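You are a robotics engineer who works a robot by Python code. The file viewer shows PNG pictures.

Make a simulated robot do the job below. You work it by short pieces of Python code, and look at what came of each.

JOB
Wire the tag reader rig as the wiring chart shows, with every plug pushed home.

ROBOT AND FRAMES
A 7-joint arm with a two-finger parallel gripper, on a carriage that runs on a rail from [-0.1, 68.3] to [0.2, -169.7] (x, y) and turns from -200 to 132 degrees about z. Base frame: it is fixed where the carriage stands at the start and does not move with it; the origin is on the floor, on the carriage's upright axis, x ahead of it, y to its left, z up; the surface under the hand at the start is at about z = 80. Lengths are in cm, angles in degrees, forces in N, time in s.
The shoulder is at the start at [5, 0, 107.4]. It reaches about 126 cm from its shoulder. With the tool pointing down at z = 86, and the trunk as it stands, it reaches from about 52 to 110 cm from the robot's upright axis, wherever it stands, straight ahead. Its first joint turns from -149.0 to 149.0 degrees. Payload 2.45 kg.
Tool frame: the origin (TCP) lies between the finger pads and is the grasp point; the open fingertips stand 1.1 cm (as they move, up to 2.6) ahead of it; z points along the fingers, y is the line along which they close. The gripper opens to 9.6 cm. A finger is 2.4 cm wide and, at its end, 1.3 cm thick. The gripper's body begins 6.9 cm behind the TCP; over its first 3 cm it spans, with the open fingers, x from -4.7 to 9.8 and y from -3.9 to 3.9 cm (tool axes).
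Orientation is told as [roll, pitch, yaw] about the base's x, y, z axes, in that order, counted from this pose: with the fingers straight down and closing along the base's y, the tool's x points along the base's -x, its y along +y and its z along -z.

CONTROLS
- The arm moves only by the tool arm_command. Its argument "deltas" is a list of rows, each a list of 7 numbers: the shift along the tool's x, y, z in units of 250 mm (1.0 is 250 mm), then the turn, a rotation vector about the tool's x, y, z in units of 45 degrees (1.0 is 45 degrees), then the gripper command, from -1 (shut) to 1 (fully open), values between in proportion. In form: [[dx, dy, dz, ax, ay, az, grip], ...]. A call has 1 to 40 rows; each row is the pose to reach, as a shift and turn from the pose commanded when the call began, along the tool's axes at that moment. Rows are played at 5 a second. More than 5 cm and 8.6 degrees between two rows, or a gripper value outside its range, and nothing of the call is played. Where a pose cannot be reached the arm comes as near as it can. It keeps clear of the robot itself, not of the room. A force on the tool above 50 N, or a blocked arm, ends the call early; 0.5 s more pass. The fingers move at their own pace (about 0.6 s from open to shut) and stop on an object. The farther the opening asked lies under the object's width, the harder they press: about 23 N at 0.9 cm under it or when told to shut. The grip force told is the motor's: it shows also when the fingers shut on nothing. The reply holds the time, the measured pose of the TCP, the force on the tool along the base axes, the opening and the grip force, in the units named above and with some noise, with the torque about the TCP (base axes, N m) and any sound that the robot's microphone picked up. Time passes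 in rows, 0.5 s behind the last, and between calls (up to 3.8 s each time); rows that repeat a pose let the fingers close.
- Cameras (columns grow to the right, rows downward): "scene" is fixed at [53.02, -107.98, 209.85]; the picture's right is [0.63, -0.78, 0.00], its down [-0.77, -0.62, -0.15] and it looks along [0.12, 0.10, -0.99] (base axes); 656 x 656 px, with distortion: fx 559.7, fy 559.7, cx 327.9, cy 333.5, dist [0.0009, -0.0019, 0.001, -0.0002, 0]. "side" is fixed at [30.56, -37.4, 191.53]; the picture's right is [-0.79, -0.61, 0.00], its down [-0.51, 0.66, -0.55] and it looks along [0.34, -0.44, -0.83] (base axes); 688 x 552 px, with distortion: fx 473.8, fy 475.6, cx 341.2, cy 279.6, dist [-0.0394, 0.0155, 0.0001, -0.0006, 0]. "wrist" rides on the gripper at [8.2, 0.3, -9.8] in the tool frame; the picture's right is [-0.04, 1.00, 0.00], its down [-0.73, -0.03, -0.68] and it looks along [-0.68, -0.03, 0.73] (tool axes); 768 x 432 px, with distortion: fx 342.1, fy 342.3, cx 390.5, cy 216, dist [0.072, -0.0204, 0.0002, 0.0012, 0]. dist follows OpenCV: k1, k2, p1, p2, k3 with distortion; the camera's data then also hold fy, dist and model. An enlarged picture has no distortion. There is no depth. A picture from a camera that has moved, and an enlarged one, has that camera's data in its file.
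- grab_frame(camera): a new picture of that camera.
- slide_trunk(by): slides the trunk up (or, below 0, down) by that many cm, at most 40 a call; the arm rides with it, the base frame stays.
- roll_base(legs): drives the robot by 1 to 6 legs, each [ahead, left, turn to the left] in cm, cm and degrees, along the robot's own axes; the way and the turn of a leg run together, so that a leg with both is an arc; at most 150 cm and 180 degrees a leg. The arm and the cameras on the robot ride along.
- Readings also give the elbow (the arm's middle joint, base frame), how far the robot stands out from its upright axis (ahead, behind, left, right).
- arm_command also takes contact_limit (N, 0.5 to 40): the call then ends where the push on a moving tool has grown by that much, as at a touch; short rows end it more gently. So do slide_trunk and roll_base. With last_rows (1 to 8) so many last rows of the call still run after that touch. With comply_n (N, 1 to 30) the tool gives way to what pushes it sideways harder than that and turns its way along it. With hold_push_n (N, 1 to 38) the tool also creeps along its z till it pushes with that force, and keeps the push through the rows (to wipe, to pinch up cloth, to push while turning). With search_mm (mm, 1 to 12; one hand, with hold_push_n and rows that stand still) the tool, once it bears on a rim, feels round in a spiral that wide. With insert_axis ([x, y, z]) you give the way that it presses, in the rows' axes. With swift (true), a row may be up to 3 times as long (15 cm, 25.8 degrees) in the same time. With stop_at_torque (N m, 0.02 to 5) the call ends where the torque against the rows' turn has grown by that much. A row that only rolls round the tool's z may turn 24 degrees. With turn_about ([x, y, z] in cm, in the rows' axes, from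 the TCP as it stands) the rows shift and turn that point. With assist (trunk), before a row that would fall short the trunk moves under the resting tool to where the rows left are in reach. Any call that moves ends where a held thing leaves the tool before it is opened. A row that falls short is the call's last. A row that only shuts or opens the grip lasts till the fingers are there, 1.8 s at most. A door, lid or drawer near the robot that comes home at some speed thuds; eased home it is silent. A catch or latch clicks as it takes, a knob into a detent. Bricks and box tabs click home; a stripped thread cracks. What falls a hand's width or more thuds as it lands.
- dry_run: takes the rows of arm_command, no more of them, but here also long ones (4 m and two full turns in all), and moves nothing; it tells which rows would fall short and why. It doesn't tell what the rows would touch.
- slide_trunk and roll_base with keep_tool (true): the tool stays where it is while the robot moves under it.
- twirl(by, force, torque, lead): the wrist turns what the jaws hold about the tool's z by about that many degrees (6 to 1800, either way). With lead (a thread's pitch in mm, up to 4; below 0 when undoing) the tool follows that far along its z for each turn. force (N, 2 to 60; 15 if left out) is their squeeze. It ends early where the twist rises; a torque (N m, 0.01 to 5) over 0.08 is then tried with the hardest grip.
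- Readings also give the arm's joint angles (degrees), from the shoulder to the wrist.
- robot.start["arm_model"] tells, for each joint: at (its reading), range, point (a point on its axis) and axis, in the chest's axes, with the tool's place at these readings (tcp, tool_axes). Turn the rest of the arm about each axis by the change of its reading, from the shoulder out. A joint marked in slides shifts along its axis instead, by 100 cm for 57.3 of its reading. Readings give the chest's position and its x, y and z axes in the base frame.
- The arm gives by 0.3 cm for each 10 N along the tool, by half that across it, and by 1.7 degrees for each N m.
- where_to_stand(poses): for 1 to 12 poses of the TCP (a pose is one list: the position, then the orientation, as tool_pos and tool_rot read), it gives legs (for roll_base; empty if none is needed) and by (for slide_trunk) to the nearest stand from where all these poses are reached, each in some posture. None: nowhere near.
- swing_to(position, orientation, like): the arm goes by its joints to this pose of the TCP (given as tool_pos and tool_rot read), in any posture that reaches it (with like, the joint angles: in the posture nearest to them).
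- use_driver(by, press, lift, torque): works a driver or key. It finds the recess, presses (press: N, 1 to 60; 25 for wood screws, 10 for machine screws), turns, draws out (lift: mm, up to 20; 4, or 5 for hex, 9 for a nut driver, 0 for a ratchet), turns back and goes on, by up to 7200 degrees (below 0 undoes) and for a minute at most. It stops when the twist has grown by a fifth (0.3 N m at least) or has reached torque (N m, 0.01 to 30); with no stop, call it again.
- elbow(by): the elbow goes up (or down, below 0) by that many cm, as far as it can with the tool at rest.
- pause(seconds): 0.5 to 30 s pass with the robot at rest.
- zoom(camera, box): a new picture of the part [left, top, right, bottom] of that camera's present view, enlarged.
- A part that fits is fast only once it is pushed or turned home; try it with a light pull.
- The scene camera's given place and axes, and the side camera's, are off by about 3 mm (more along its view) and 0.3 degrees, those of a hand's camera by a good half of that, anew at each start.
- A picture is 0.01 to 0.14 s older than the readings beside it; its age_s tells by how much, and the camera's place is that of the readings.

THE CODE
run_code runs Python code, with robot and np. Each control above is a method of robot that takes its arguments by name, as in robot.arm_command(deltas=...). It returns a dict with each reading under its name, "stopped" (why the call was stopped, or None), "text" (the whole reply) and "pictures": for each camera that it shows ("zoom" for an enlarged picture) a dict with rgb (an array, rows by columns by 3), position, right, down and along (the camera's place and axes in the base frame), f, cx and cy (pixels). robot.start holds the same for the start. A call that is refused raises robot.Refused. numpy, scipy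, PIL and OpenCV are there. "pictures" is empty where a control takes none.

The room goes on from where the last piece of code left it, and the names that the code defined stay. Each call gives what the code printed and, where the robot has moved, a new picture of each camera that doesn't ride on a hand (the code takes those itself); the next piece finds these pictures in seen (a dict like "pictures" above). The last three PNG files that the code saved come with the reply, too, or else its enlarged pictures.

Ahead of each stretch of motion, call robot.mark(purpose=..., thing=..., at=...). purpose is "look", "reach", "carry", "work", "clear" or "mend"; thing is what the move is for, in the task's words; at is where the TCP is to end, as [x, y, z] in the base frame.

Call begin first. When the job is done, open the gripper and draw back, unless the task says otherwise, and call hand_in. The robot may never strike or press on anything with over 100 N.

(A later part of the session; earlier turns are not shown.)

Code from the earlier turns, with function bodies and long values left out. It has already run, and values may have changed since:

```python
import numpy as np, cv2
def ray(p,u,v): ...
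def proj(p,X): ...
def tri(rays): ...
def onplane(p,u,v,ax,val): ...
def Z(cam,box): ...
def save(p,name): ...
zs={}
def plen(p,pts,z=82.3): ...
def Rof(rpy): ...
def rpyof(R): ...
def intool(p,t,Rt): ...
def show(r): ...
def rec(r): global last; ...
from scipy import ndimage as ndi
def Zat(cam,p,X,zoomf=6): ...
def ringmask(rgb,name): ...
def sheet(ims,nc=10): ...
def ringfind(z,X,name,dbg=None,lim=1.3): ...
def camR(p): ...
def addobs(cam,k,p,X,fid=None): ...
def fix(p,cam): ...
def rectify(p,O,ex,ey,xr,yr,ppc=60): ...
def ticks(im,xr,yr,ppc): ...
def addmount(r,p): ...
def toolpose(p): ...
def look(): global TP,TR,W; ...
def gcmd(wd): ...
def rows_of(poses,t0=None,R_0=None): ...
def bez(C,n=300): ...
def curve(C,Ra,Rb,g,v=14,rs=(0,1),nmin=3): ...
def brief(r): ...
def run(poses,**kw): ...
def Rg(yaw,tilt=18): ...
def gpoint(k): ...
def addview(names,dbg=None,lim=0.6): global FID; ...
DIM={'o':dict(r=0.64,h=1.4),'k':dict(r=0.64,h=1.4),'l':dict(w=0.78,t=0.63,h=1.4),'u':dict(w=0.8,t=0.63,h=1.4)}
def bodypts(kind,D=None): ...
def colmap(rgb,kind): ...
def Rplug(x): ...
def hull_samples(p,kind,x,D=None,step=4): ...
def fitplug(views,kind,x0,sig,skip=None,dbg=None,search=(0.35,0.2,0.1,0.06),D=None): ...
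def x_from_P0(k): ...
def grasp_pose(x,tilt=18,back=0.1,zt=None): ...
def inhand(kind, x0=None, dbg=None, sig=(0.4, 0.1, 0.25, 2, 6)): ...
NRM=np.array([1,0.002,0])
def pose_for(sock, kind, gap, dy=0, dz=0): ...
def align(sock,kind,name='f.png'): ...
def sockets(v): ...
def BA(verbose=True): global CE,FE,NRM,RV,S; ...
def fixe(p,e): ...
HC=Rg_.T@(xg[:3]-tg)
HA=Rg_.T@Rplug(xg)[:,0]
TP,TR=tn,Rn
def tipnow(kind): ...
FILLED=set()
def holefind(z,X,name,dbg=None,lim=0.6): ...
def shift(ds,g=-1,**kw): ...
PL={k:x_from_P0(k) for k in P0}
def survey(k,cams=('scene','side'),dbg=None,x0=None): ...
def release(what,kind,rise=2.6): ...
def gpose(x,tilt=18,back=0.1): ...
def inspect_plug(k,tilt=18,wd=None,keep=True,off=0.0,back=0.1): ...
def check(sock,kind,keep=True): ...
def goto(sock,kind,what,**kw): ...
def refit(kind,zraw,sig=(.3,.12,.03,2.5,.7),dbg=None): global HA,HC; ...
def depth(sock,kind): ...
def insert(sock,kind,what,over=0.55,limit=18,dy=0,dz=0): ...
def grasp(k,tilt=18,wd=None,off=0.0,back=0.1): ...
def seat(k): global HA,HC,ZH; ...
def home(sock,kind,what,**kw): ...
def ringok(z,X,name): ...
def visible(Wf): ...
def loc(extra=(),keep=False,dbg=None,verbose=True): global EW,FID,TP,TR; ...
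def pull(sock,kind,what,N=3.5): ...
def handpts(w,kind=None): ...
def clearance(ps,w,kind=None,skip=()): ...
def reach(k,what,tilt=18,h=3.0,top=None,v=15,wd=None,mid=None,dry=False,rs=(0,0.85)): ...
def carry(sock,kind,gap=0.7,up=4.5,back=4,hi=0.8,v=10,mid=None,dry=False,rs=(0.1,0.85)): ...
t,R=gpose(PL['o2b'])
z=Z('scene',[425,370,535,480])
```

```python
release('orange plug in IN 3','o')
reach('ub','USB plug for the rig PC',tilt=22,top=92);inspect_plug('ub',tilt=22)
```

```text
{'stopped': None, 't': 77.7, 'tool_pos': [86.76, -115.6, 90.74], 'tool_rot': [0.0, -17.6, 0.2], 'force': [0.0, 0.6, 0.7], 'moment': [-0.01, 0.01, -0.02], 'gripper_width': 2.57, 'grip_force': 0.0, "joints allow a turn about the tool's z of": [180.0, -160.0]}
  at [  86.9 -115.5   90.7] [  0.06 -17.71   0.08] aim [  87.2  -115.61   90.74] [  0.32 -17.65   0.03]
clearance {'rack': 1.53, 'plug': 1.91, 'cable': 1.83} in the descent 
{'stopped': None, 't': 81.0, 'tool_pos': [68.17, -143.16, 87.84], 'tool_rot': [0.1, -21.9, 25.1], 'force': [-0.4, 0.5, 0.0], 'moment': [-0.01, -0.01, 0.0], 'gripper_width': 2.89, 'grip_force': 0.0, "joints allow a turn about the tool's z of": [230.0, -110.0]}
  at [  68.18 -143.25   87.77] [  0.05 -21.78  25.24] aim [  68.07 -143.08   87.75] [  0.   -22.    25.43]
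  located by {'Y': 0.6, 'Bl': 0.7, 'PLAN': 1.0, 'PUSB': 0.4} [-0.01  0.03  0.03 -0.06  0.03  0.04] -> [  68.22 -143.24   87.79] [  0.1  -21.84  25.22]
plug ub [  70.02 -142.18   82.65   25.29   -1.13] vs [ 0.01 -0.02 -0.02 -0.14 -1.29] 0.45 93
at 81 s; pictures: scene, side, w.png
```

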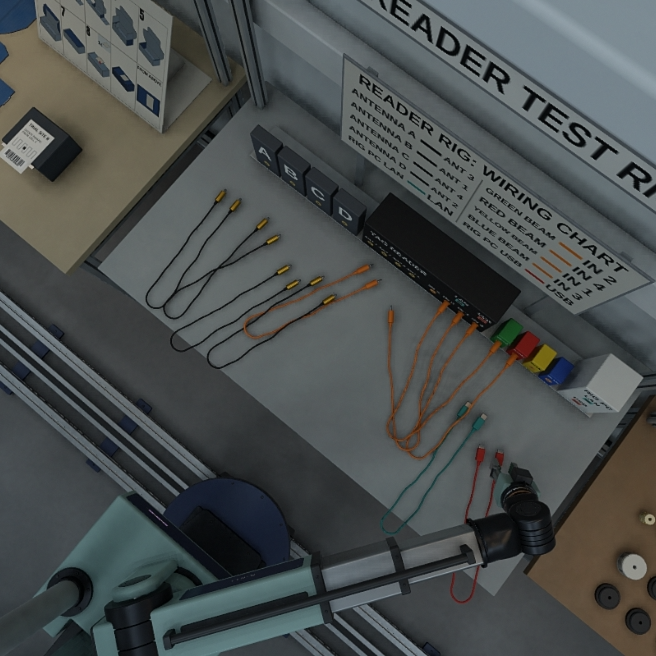

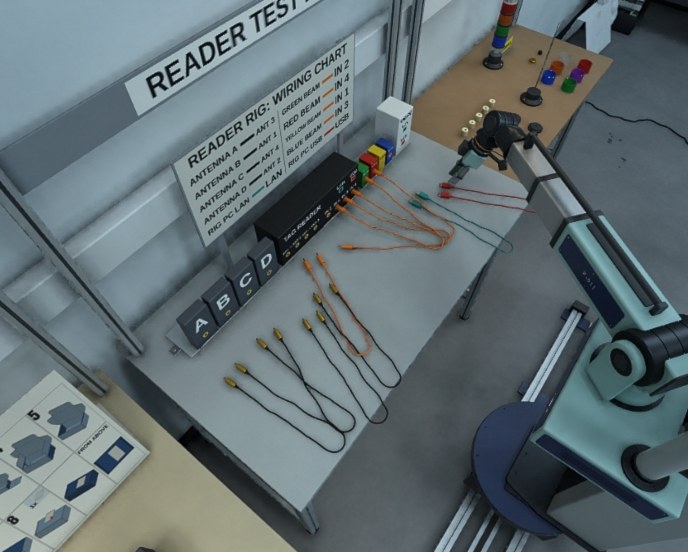

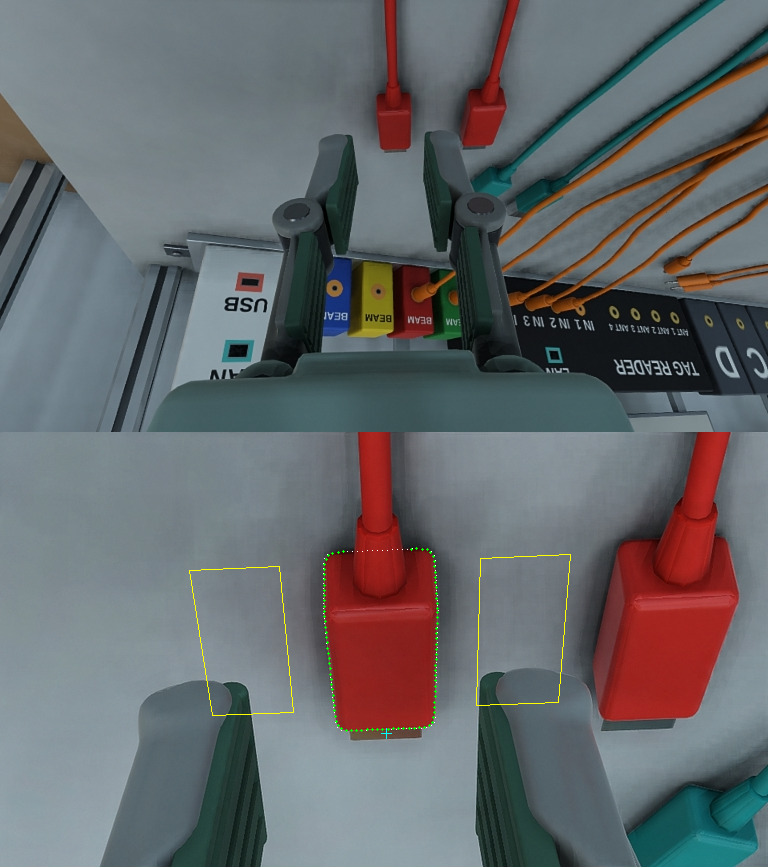

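```python
vw=fixe(Zat('wrist',fixe(W,EW),(PL['ua'][:3]+PL['ub'][:3])/2,3.2),EW)
for k,vs in(('ub',[vw,fix(zs['sc4'],'scene'),fix(zs['sd4'],'side')]),('lb',[fix(zs['sc4'],'scene'),fix(zs['sd4'],'side')])):
    out=[]
    for w_ in(0.75,0.78,0.8,0.82):
        for t_ in(0.6,0.63,0.65,0.68):
            x0=PL[k].copy();x0[4]=0
            x,e,n=fitplug(vs,k[0],x0,[1,1,1,5,0.3],D=dict(w=w_,t=t_,h=1.4),search=(0.1,0.06));out.append((round(e,2),w_,t_,x.round(2).tolist()))
    for o in sorted(out)[:4]: print(k,o)
a=fix(Z('scene',[425,345,535,455]),'scene');b=fix(Z('side',[365,160,480,252]),'side')
def orange(p):
    r_=p['rgb'].astype(float);m=(r_[...,0]>1.35*r_[...,1])&(r_[...,1]>1.6*r_[...,2])&(r_[...,0]>50);return ndi.distance_transform_edt(m)
da,db=orange(a),orange(b)
for x in(84,82,80,78,76,74.5,73,71.5,70,68,66):
    yy,zz=np.meshgrid(np.arange(-132.5,-128,0.04),np.arange(82,86.6,0.04));P=np.stack([np.full(yy.size,x),yy.ravel(),zz.ravel()],1)
    ua,ub=proj(a,P),proj(b,P);sc=ndi.map_coordinates(da,[ua[:,1],ua[:,0]],order=1)*ndi.map_coordinates(db,[ub[:,1],ub[:,0]],order=1);i=sc.argmax();print(P[i].round(2),sc[i].round(1))
save(a,'a.png');save(b,'b.png')
```

```text
ub (0.31, 0.78, 0.63, [70.0, -142.18, 82.64, 25.42, -0.04])
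ub (0.36, 0.78, 0.6, [70.0, -142.18, 82.66, 25.48, 0.03])
ub (0.39, 0.78, 0.65, [70.0, -142.18, 82.63, 25.35, -0.04])
ub (0.39, 0.8, 0.6, [70.01, -142.17, 82.65, 25.46, 0.02])
lb (0.17, 0.78, 0.63, [73.39, -133.97, 82.67, 0.97, -0.0])
lb (0.23, 0.8, 0.6, [73.4, -133.97, 82.67, 0.99, -0.0])
lb (0.27, 0.78, 0.6, [73.4, -133.97, 82.67, 0.94, -0.0])
lb (0.36, 0.78, 0.65, [73.39, -133.97, 82.67, 0.98, 0.0])
[  84.   -130.62   85.56] 16.6
[  82.   -130.54   85.24] 17.0
[  80.   -130.3    84.96] 16.5
[  78.   -130.06   84.56] 16.5
[  76.   -130.14   84.24] 16.8
[  74.5  -130.3    83.96] 18.2
[  73.   -130.34   83.68] 19.6
[  71.5 -130.1   83.4] 18.8
[  70.   -129.82   83.16] 18.7
[  68.   -129.66   82.84] 18.8
[  66.   -129.82   82.56] 20.0
at 81 s; pictures: a.png, b.png
```

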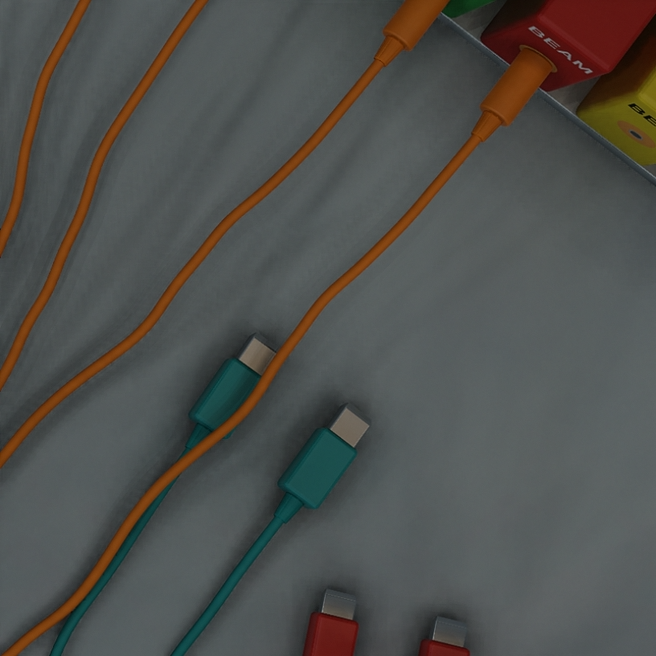

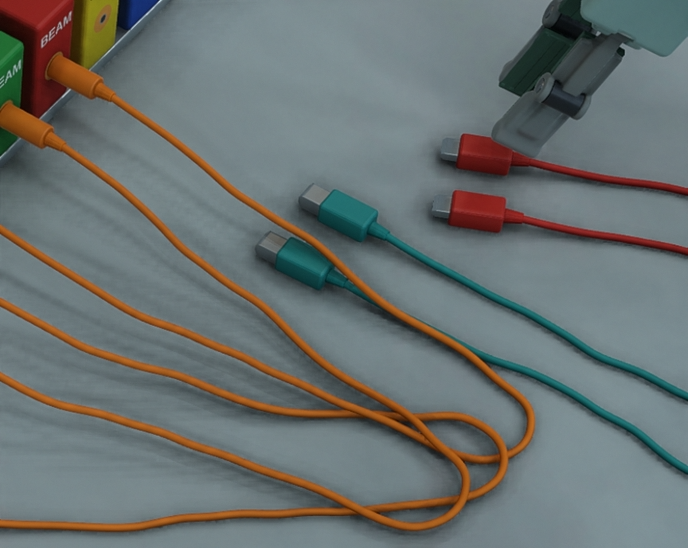

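```python
DIM['u']['w']=0.78
PL['ub']=np.array([70.01,-142.18,82.65,25.35,0.0])
if grasp('ub',tilt=22): goto('PUSB','u','USB plug to the rig PC USB socket',up=5,back=5,hi=1)
```

```text
{'stopped': None, 't': 84.4, 'tool_pos': [68.86, -142.58, 84.81], 'tool_rot': [0.1, -21.8, 25.3], 'force': [-1.5, -0.3, 0.5], 'moment': [0.01, -0.02, 0.01], 'gripper_width': 1.62, 'grip_force': 23.1, "joints allow a turn about the tool's z of": [230.0, -110.0], 'a touch in row 13; it went on from row 14': ''}
  at [  68.88 -142.51   84.88] [ -0.03 -21.73  25.25] aim [  69.07 -142.62   84.61] [  0.   -22.    25.35]
in hand [  69.99 -142.05   82.66   25.14   -0.08] fit 0.24 88 [-0.29 -0.05  2.5 ] [-0.928 -0.001  0.372] width 1.62 tool z 84.88
clearance {'rack': 0.61, 'plug': 9.0, 'cable': 9.0} rows 12 top 88.9
{'stopped': None, 't': 87.3, 'tool_pos': [86.22, -146.95, 88.28], 'tool_rot': [-0.1, -22.4, 0.7], 'force': [-0.2, -0.2, 0.3], 'moment': [0.04, 0.01, -0.03], 'gripper_width': 1.58, 'grip_force': 22.8, "joints allow a turn about the tool's z of": [200.0, -140.0]}
  at [  86.18 -146.95   88.2 ] [ -0.   -22.32   0.54] aim [  85.99 -147.12   88.21] [  0.   -21.82   0.19]
  located by {'Y': 0.2, 'Bl': 1.1, 'PLAN': 1.3, 'PUSB': 12.6} [-0.06  0.   -0.03 -0.   -0.01  0.02] -> [  86.15 -147.02   88.21] [  0.01 -22.32   0.52]
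slip [ 0.01  0.   -0.   -0.01 -0.01] 0.25
tip-socket [-0.54  0.11  0.03] plug yaw,pitch [0.4 0.5]
at 87 s; pictures: scene, side, h.png, w.png
```

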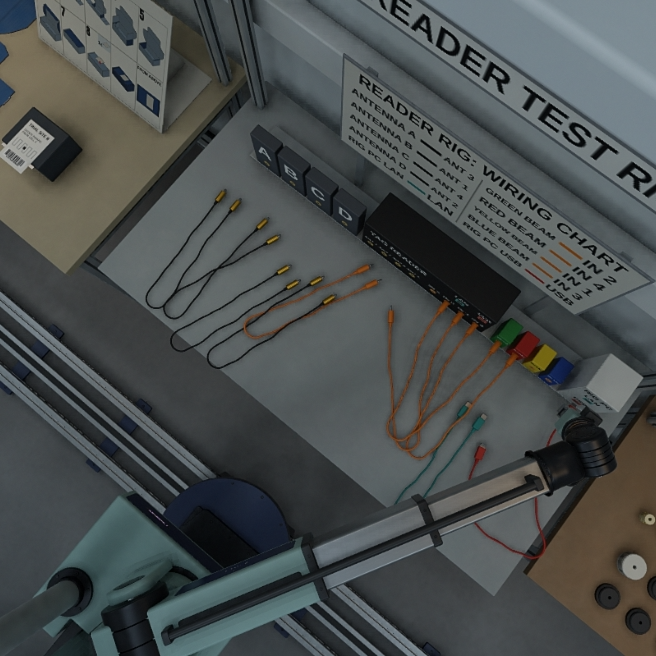

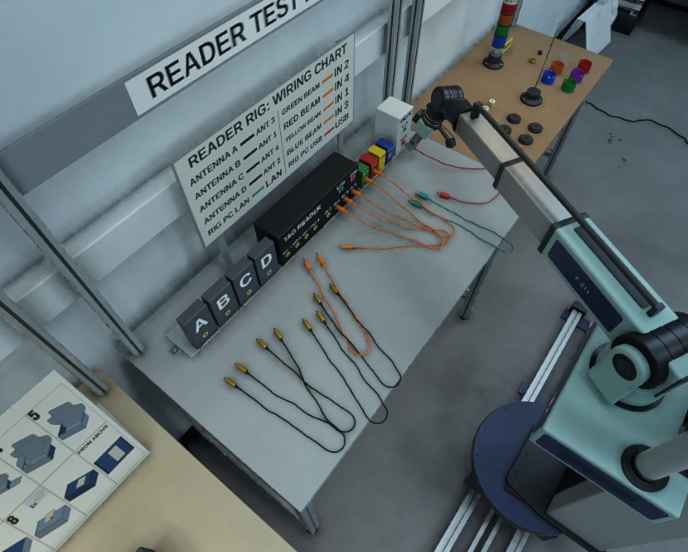

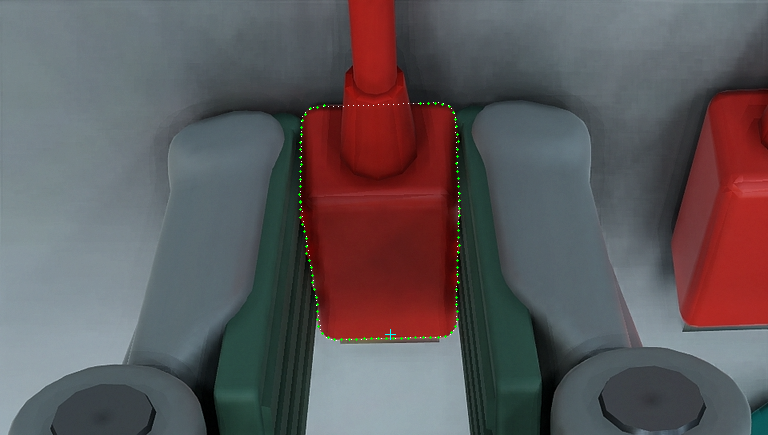

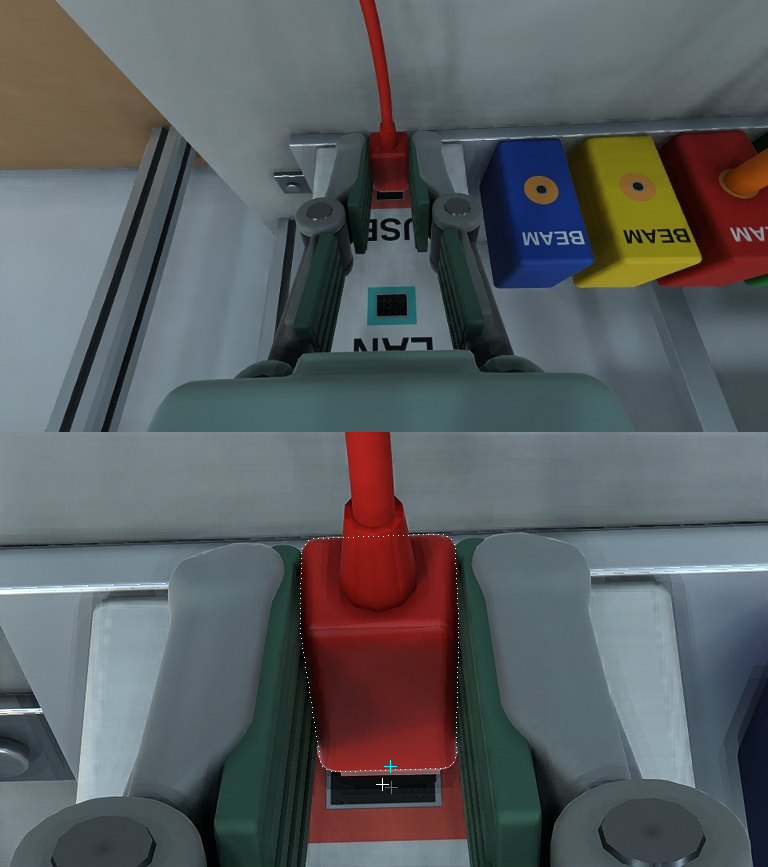

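```python
FILLED.add('PUSB');loc();print((tipnow('u')-S['PUSB']).round(2))
ok=home('PUSB','u','the USB plug in the rig PC')
```

```text
located by {'Y': 0.2, 'Bl': 0.2, 'PLAN': 0.3} [-0.06  0.   -0.03 -0.   -0.01  0.02] -> [  86.15 -147.02   88.21] [  0.01 -22.32   0.52]
[-0.53  0.11  0.03]
{'stopped': None, 't': 89.7, 'tool_pos': [87.57, -147.14, 88.34], 'tool_rot': [0.0, -21.1, 0.0], 'force': [-7.7, 0.9, -1.6], 'moment': [0.01, 0.17, 0.05], 'gripper_width': 1.58, 'grip_force': 22.8, "joints allow a turn about the tool's z of": [200.0, -140.0], 'heard': 'snap'}
  at [  87.63 -147.09   88.24] [  0.05 -21.15   0.02] aim [  88.16 -147.11   88.21] [ -0.   -21.82   0.19]
  tip-socket [ 0.9  -0.02 -0.03] home at 0.9
{'stopped': None, 't': 90.8, 'tool_pos': [87.56, -147.15, 88.3], 'tool_rot': [-0.1, -21.7, 0.1], 'force': [1.1, 1.7, -0.7], 'mean force': [0.96, 0.58, -0.29], 'moment': [0.02, 0.03, -0.01], 'gripper_width': 1.58, 'grip_force': 23.1, "joints allow a turn about the tool's z of": [200.0, -140.0]}
  at [  87.73 -147.09   88.15] [  0.11 -21.64   0.02] aim [  87.1  -147.12   88.22] [  0.13 -21.15  -0.05]
  tip-socket [ 0.94 -0.01 -0.04] home at 0.9
HOLDS
at 91 s; pictures: scene, side, f.png
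```

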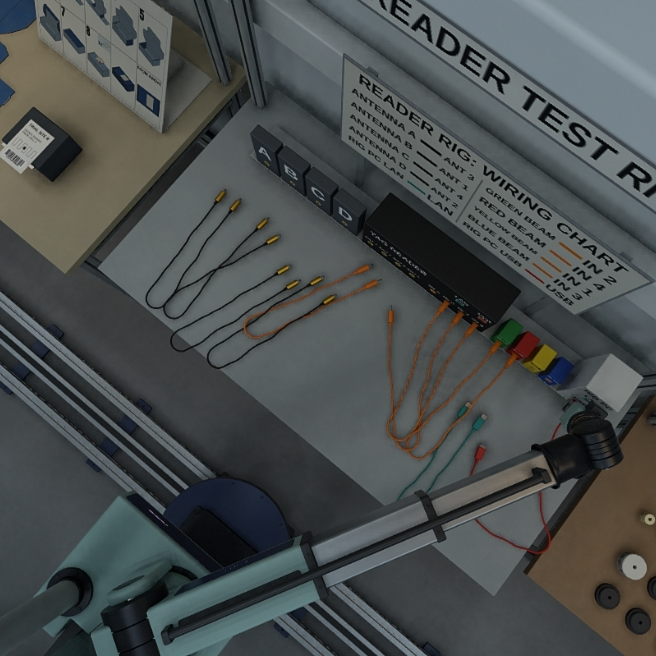

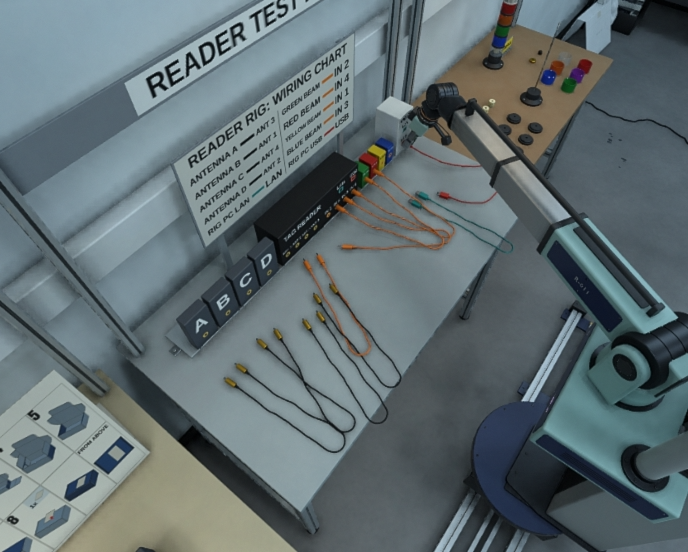

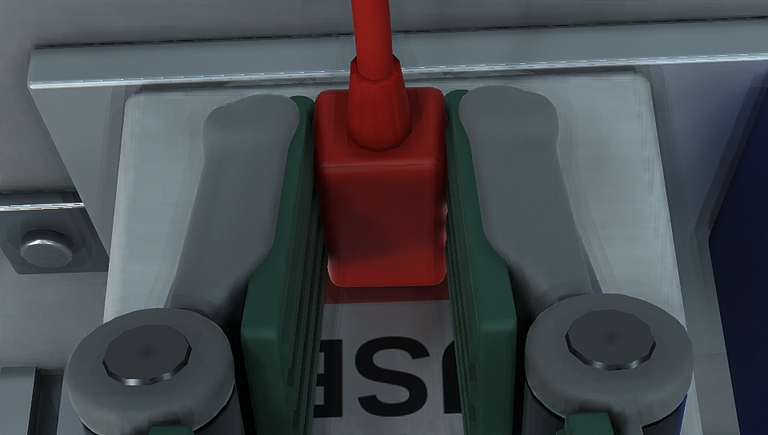

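```python
survey('lb');PL['lb'][2]=82.66
release('USB plug in the rig PC','u')
reach('lb','LAN plug for the rig PC');inspect_plug('lb')
```

```text
survey lb [  73.4  -133.96   82.68    1.     -0.08] moved [-0.01  0.01  0.02] 0.21 203
{'stopped': None, 't': 92.4, 'tool_pos': [86.72, -147.23, 90.76], 'tool_rot': [-0.1, -21.7, 0.1], 'force': [-0.4, 0.1, -0.8], 'moment': [-0.01, -0.01, 0.02], 'gripper_width': 2.91, 'grip_force': 0.1, "joints allow a turn about the tool's z of": [200.0, -140.0]}
  at [  86.8  -147.23   90.92] [  0.04 -21.67   0.04] aim [  86.88 -147.12   90.78] [  0.14 -21.64   0.03]
clearance {'rack': 1.67, 'plug': 1.95, 'cable': 2.08} in the descent 
{'stopped': None, 't': 94.8, 'tool_pos': [71.59, -133.93, 87.62], 'tool_rot': [0.1, -18.2, 1.1], 'force': [0.0, -0.5, 0.7], 'moment': [-0.01, -0.05, -0.01], 'gripper_width': 2.91, 'grip_force': 0.1, "joints allow a turn about the tool's z of": [200.0, -140.0]}
  at [  71.56 -134.06   87.52] [  0.04 -18.04   0.97] aim [  71.63 -133.99   87.8 ] [  0. -18.   1.]
  located by {'LAN': 0.9, 'USB': 1.9, 'Y': 0.4} [ 0.07  0.07 -0.05 -0.08  0.08  0.03] -> [  71.56 -133.98   87.63] [  0.11 -18.13   1.01]
plug lb [  73.39 -133.97   82.68    0.85   -1.19] vs [-0.02 -0.    0.02 -0.15 -1.11] 0.45 93
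at 95 s; pictures: scene, side, w.png
```

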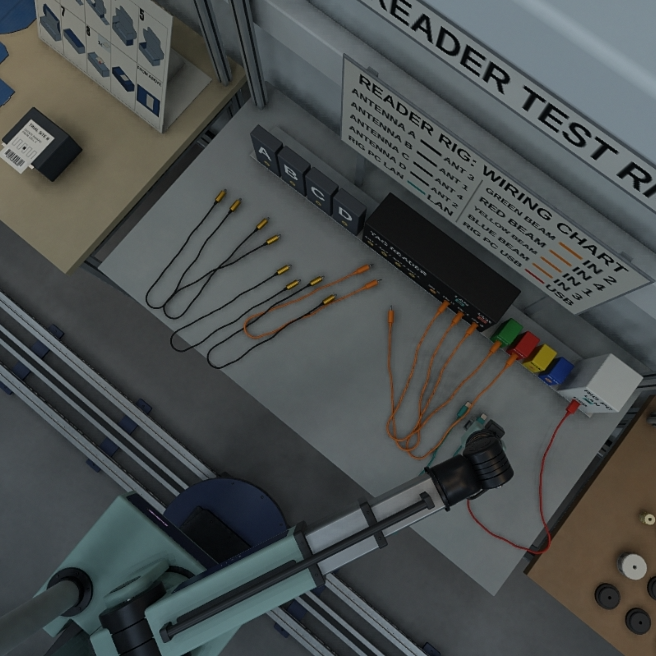

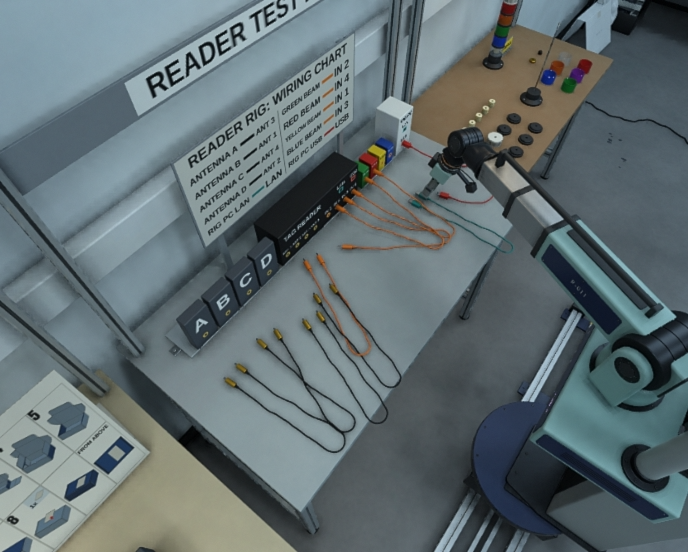

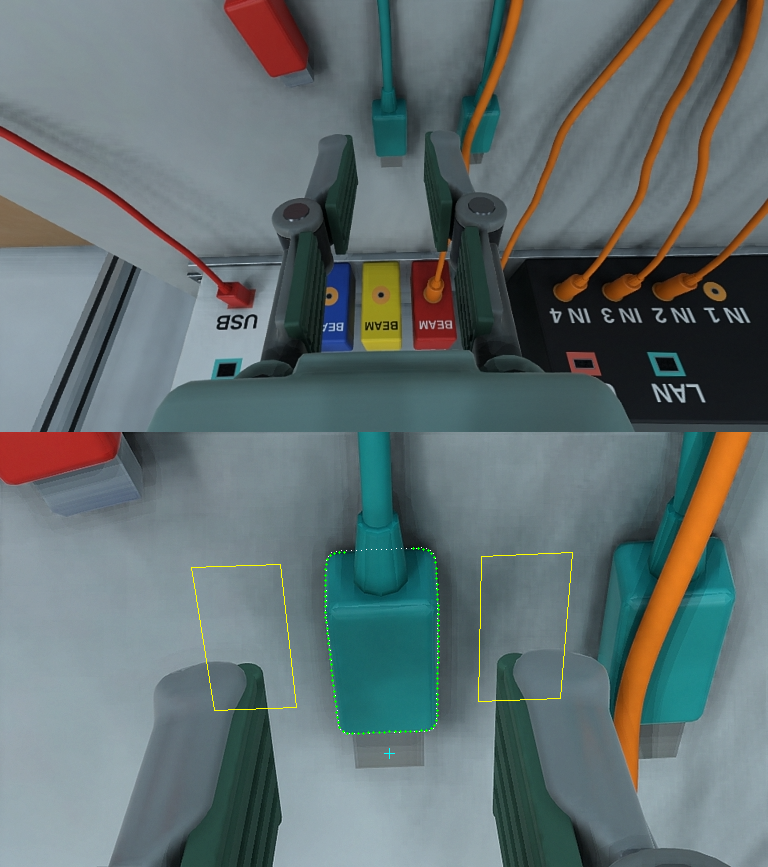

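```python
PL['lb'][4]=0;PL['lb'][2]=82.66
def check(sock,kind,keep=True,hole=True):
    dbg=[]
    if kind in 'lu' or not hole: FILLED.add(sock);loc(keep=keep);FILLED.discard(sock)
    else: loc(extra=[sock],keep=keep,dbg=dbg)
    z=fixe(Z('wrist',[310,105,470,215]),EW);im=np.clip(z['rgb']*1.3,0,255).astype(np.uint8).copy()
    C=TP+TR@HC;a=TR@HA;x=np.r_[C,np.degrees(np.arctan2(a[1],a[0])),np.degrees(np.arcsin(a[2]))]
    x2,e,n=fitplug([z],kind,x,[.3,.05,.03,.5,.7],search=(0.12,0.08,0.05));print('slip',(x2-x).round(2),round(e,2))
    for _,u,_ in hull_samples(z,kind,x,step=5): cv2.circle(im,tuple(int(round(q)) for q in u),0,(255,255,255),-1)
    tip=tipnow(kind);hit=tip+a*((S[sock]-tip)@NRM)/(a@NRM)
    for X,c in((tip,(0,255,255)),(S[sock],(255,255,255)),(hit,(255,0,255))): cv2.drawMarker(im,tuple(int(round(q)) for q in proj(z,X)),c,0,13,1)
    if kind in 'lu':
        hw,hh=(0.70,0.53) if kind=='l' else (0.73,0.35)
        for a_ in(-1,1):
            for b_ in(-1,1): cv2.circle(im,tuple(int(round(q)) for q in proj(z,S[sock]+[-0.025,a_*hw,b_*hh])),2,(255,255,0),-1)
    print('tip-socket',(tip-S[sock]).round(2),'plug yaw,pitch',x[3:].round(1))
    save(np.vstack([W['rgb'],im[:,:768]]),'w.png')
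if grasp('lb'): goto('PLAN','l','LAN plug to the rig PC LAN socket',up=9,back=5,hi=0.8)
```

```text
{'stopped': None, 't': 98.0, 'tool_pos': [72.47, -133.97, 84.8], 'tool_rot': [0.1, -18.1, 1.0], 'force': [-0.8, -0.3, 0.9], 'moment': [0.01, -0.02, 0.0], 'gripper_width': 1.61, 'grip_force': 22.9, "joints allow a turn about the tool's z of": [200.0, -140.0], 'a touch in row 13; it went on from row 14': ''}
  at [  72.57 -133.9    84.86] [  0.11 -18.02   1.05] aim [  72.54 -133.98   84.59] [  0.   -18.     0.85]
in hand [  73.45 -133.95   82.65    1.06   -0.27] fit 0.32 88 [-0.16 -0.05  2.37] [-0.949  0.001  0.314] width 1.61 tool z 84.85
clearance {'rack': 0.59, 'plug': 3.85, 'cable': 1.31} rows 14 top 93.9
{'stopped': None, 't': 101.3, 'tool_pos': [85.92, -147.17, 93.76], 'tool_rot': [-0.3, -18.3, 0.2], 'force': [-0.2, 0.0, -1.0], 'moment': [0.07, 0.01, -0.03], 'gripper_width': 1.61, 'grip_force': 22.5, "joints allow a turn about the tool's z of": [200.0, -140.0]}
  at [  85.85 -147.19   93.7 ] [ -0.24 -18.3    0.07] aim [  85.91 -147.11   93.69] [  0.   -18.31   0.07]
  located by {'Y': 0.0, 'Bl': 0.2} [ 0.07  0.   -0.02  0.    0.06  0.01] -> [  85.84 -147.11   93.72] [ -0.2 -18.3   0.1]
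slip [-0.    0.   -0.   -0.04 -0.1 ] 0.38
tip-socket [-0.78 -0.    0.03] plug yaw,pitch [ 0.1 -0. ]
at 101 s; pictures: scene, side, h.png, w.png
```

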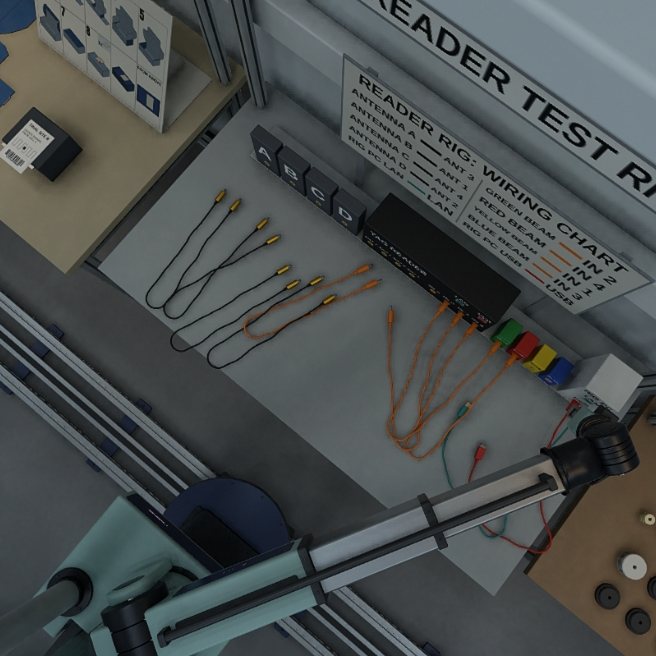

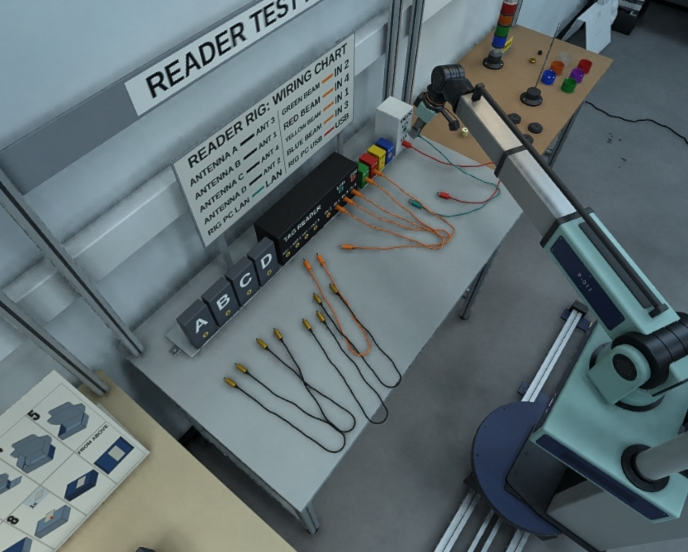

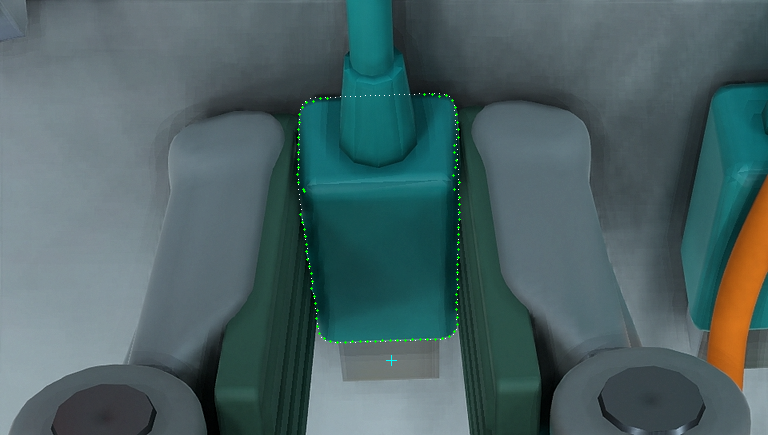

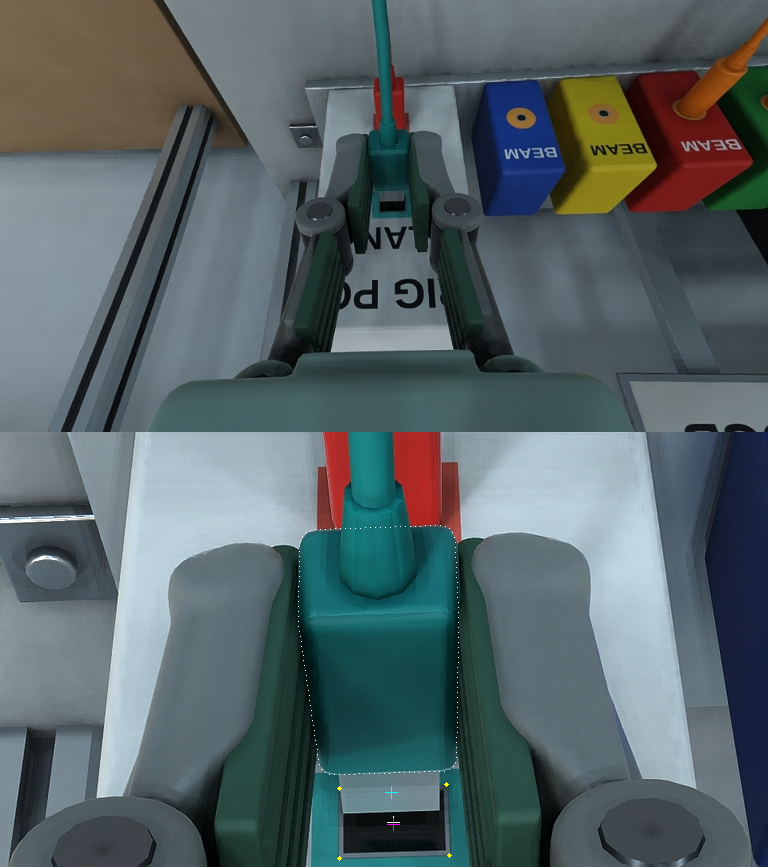

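```python
ok=home('PLAN','l','the LAN plug in the rig PC')
a=fix(Z('scene',[415,365,535,485]),'scene');b=fix(Z('side',[385,150,505,246]),'side')
save(np.clip(a['rgb']*1.5,0,255).astype(np.uint8),'a.png');save(b,'b.png')
```

```text
{'stopped': None, 't': 104.3, 'tool_pos': [87.98, -147.14, 93.83], 'tool_rot': [-0.1, -17.8, 0.2], 'force': [-13.6, 0.7, 0.9], 'moment': [0.02, 0.25, 0.04], 'gripper_width': 1.61, 'grip_force': 23.1, "joints allow a turn about the tool's z of": [200.0, -140.0], 'heard': 'snap'}
  at [  87.95 -147.09   93.69] [ -0.02 -17.7    0.17] aim [  88.46 -147.11   93.69] [  0.   -18.31   0.07]
  tip-socket [ 1.33 -0.01 -0.04] home at 1.3
{'stopped': None, 't': 105.2, 'tool_pos': [88.01, -147.02, 93.68], 'tool_rot': [-0.4, -18.8, 0.0], 'force': [5.4, -2.0, 1.1], 'mean force': [4.19, -1.22, 1.9], 'moment': [-0.04, -0.15, -0.05], 'gripper_width': 1.61, 'grip_force': 23.1, "joints allow a turn about the tool's z of": [200.0, -140.0]}
  at [  87.95 -147.21   93.62] [ -0.42 -18.76   0.24] aim [  87.14 -147.12   93.69] [ -0.03 -17.71   0.15]
  tip-socket [ 1.34  0.   -0.01] home at 1.3
HOLDS
at 105 s; pictures: scene, side, f.png, a.png, b.png
```

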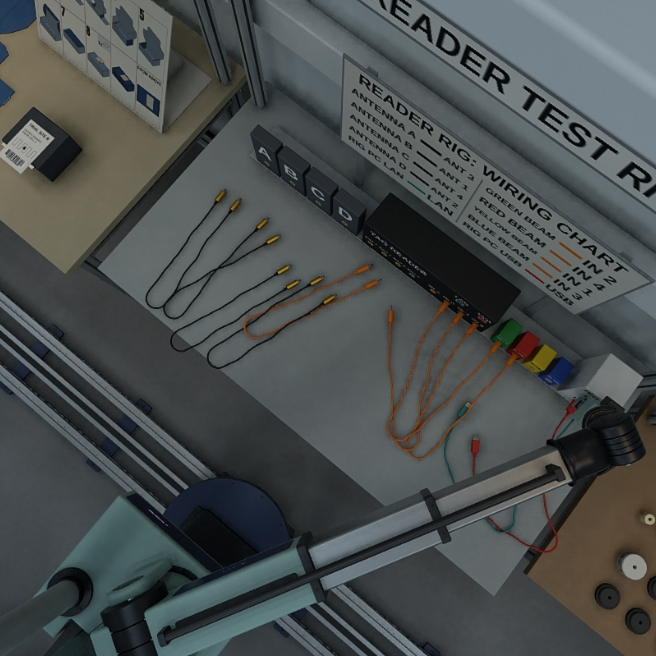

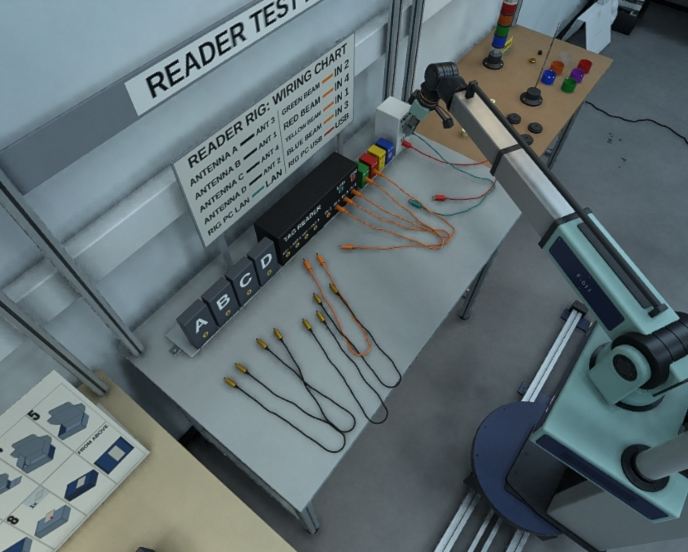

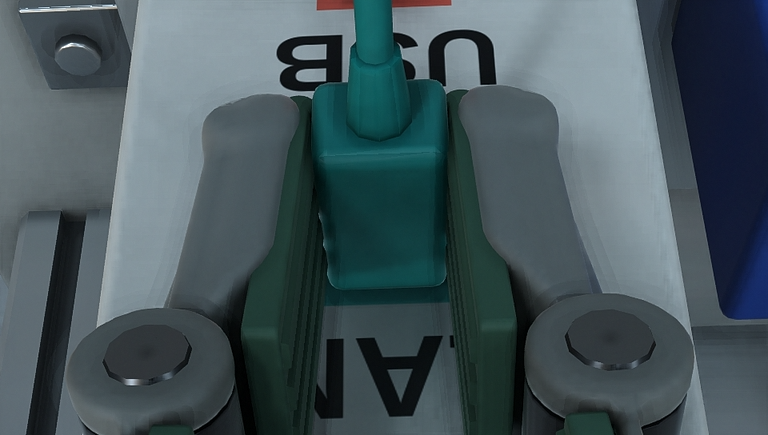

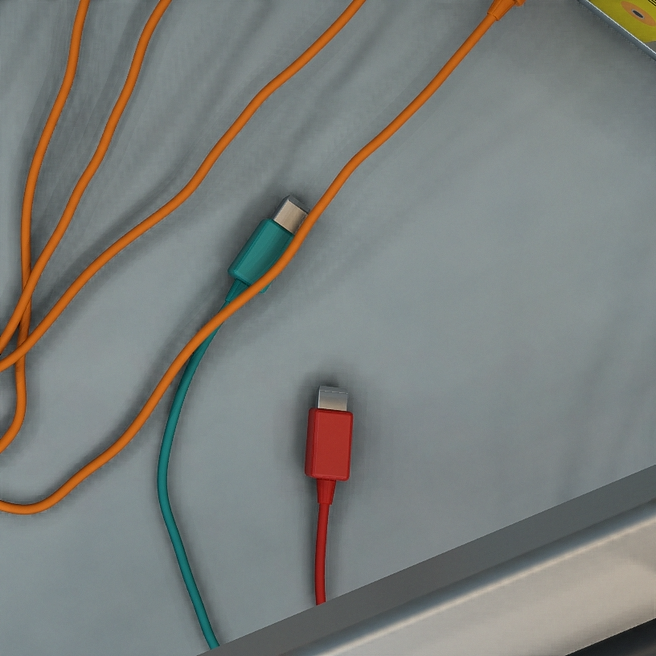

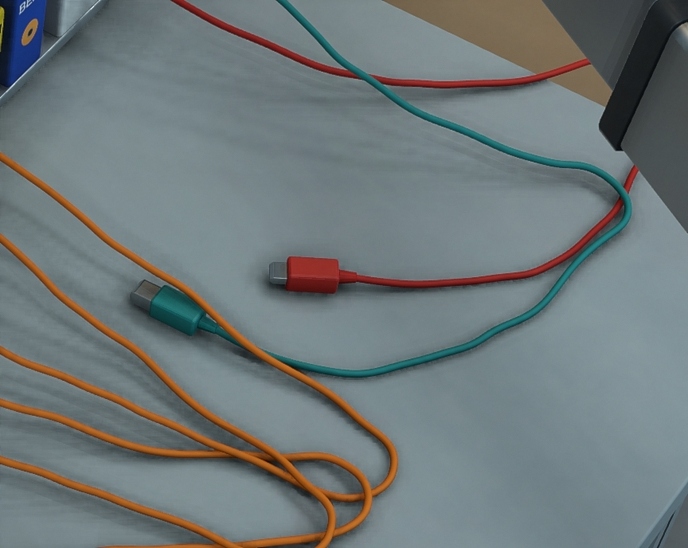

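```python
survey('la');PL['la'][2]=82.66;PL['la'][4]=0
release('LAN plug in the rig PC','l')
t,R=gpose(PL['la']);print(t.round(2))
tA=t+[5.1,-3.9,3.2];g29=gcmd(2.9)
ps=curve([TP,TP+[-5,2,1],tA+[-0.8,-0.5,6],tA],TR,R,g29,v=13);print(clearance(ps,2.9))
robot.mark(purpose='reach',thing='other LAN plug, from in front of it and beside the orange cable',at=t.round(1).tolist())
r=run(ps);loc(keep=True)
im=W['rgb'].copy();Wc=fixe(W,EW)
for tt,c in((tA+[0.3,0,-3.0],(255,255,0)),(t,(0,255,255))):
    for s in(-1,1):
        q=[tt+R@[a,s*b,2.55] for a,b in((1.2,1.45),(1.2,2.75),(-1.2,2.75),(-1.2,1.45))];cv2.polylines(im,[proj(Wc,q).round().astype(np.int32)],True,c,1)
save(im,'w.png')
```

```text
survey la [  73.37 -129.86   82.66   -0.29    0.07] moved [ 0.14 -0.07 -1.88] 0.53 147
{'stopped': None, 't': 107.5, 'tool_pos': [86.95, -147.25, 96.13], 'tool_rot': [-0.2, -18.0, 0.0], 'force': [0.1, -0.1, 0.4], 'moment': [-0.03, -0.02, 0.0], 'gripper_width': 2.92, 'grip_force': 0.0, "joints allow a turn about the tool's z of": [200.0, -140.0]}
  at [  86.94 -147.18   96.02] [ -0.12 -17.98   0.11] aim [  87.15 -147.1    96.25] [ -0.34 -18.76   0.23]
[  72.52 -129.86   84.95]
{'rack': 1.64, 'plug': 1.64, 'cable': 1.18}
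{'stopped': None, 't': 109.9, 'tool_pos': [77.67, -134.0, 88.29], 'tool_rot': [0.1, -18.5, -0.4], 'force': [-0.3, 0.8, 0.3], 'moment': [0.02, -0.01, 0.03], 'gripper_width': 2.92, 'grip_force': 0.0, "joints allow a turn about the tool's z of": [190.0, -140.0]}
  at [  77.63 -133.86   88.3 ] [  0.06 -18.44  -0.47] aim [  77.62 -133.76   88.15] [  0.   -18.    -0.29]
  located by {'USB': 0.3, 'Y': 0.1} [-0.05  0.03  0.03 -0.01 -0.06  0.07] -> [  77.67 -133.93   88.32] [  0.09 -18.45  -0.56]
at 110 s; pictures: scene, side, w.png
```

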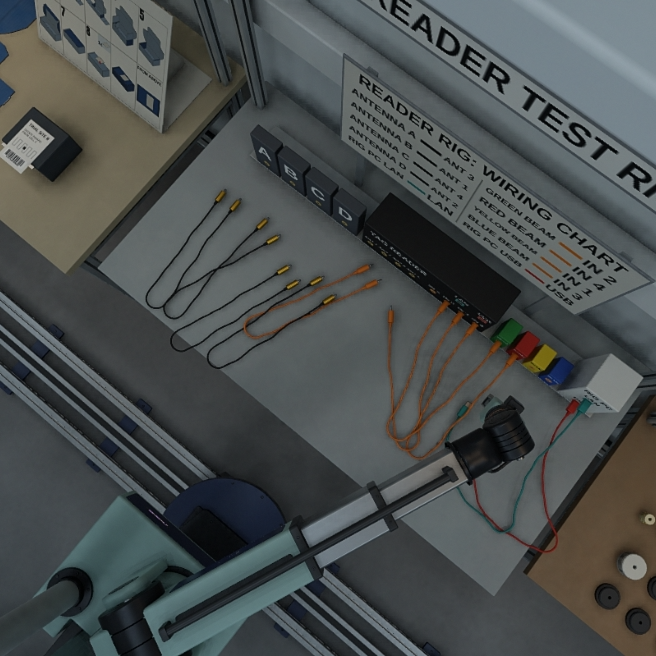

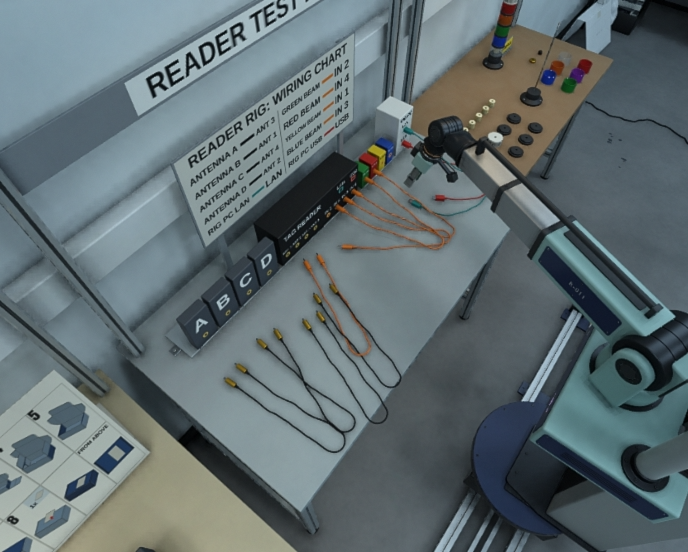

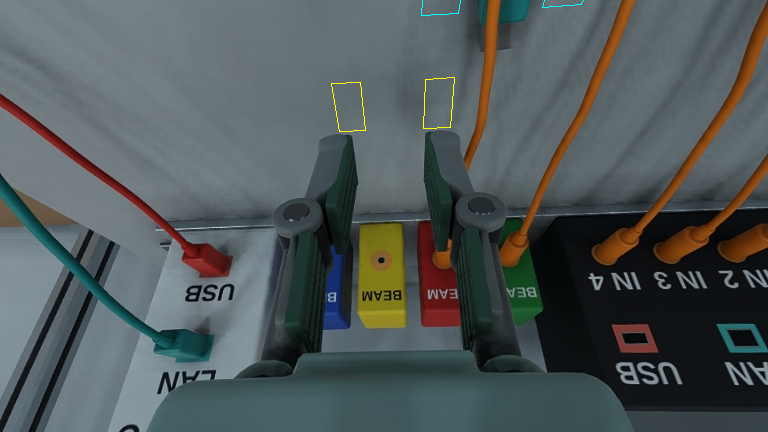

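```python
def poly(P,rad,step):
    P=[np.array(p,float) for p in P];Q=[P[0][None]]
    for i in range(1,len(P)-1):
        a=P[i-1]-P[i];b=P[i+1]-P[i];r_=rad[i-1]
        Q.append(bez([P[i]+a/np.linalg.norm(a)*r_,P[i],P[i]+b/np.linalg.norm(b)*r_],20))
    Q=np.vstack(Q+[P[-1][None]]);L=np.r_[0,np.cumsum(np.linalg.norm(np.diff(Q,axis=0),axis=1))]
    s=np.linspace(0,L[-1],int(np.ceil(L[-1]/step))+1)[1:]
    return np.stack([np.interp(s,L,Q[:,i]) for i in range(3)],1)
pts=poly([TP,[77.9,-133.75,85.25],[77.8,t[1],85.2],[t[0],t[1],85.2]],[1.3,1.2],0.48)
r=run([(p,R,g29) for p in pts],contact_limit=4)
inspect_plug('la',keep=False)
save(Z('side',[375,160,465,232]),'b.png')
```

```text
{'stopped': None, 't': 115.1, 'tool_pos': [72.55, -129.64, 85.38], 'tool_rot': [0.2, -17.9, 0.0], 'force': [-0.5, 0.1, -0.3], 'moment': [0.02, 0.01, -0.02], 'gripper_width': 2.92, 'grip_force': 0.0, "joints allow a turn about the tool's z of": [190.0, -150.0]}
  at [  72.64 -129.58   85.36] [  0.17 -17.78  -0.12] aim [  72.52 -129.86   85.2 ] [  0.   -18.    -0.29]
  located by {'IN1': 0.3, 'Y': 0.4} [-0.07 -0.11 -0.09  0.07 -0.02 -0.  ] -> [  72.5  -129.65   85.3 ] [  0.16 -17.71  -0.13]
plug la [  73.35 -129.81   82.68    3.18   -1.09] vs [-0.02  0.06  0.02  3.47 -1.09] 0.31 91
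at 115 s; pictures: scene, side, w.png, b.png
```

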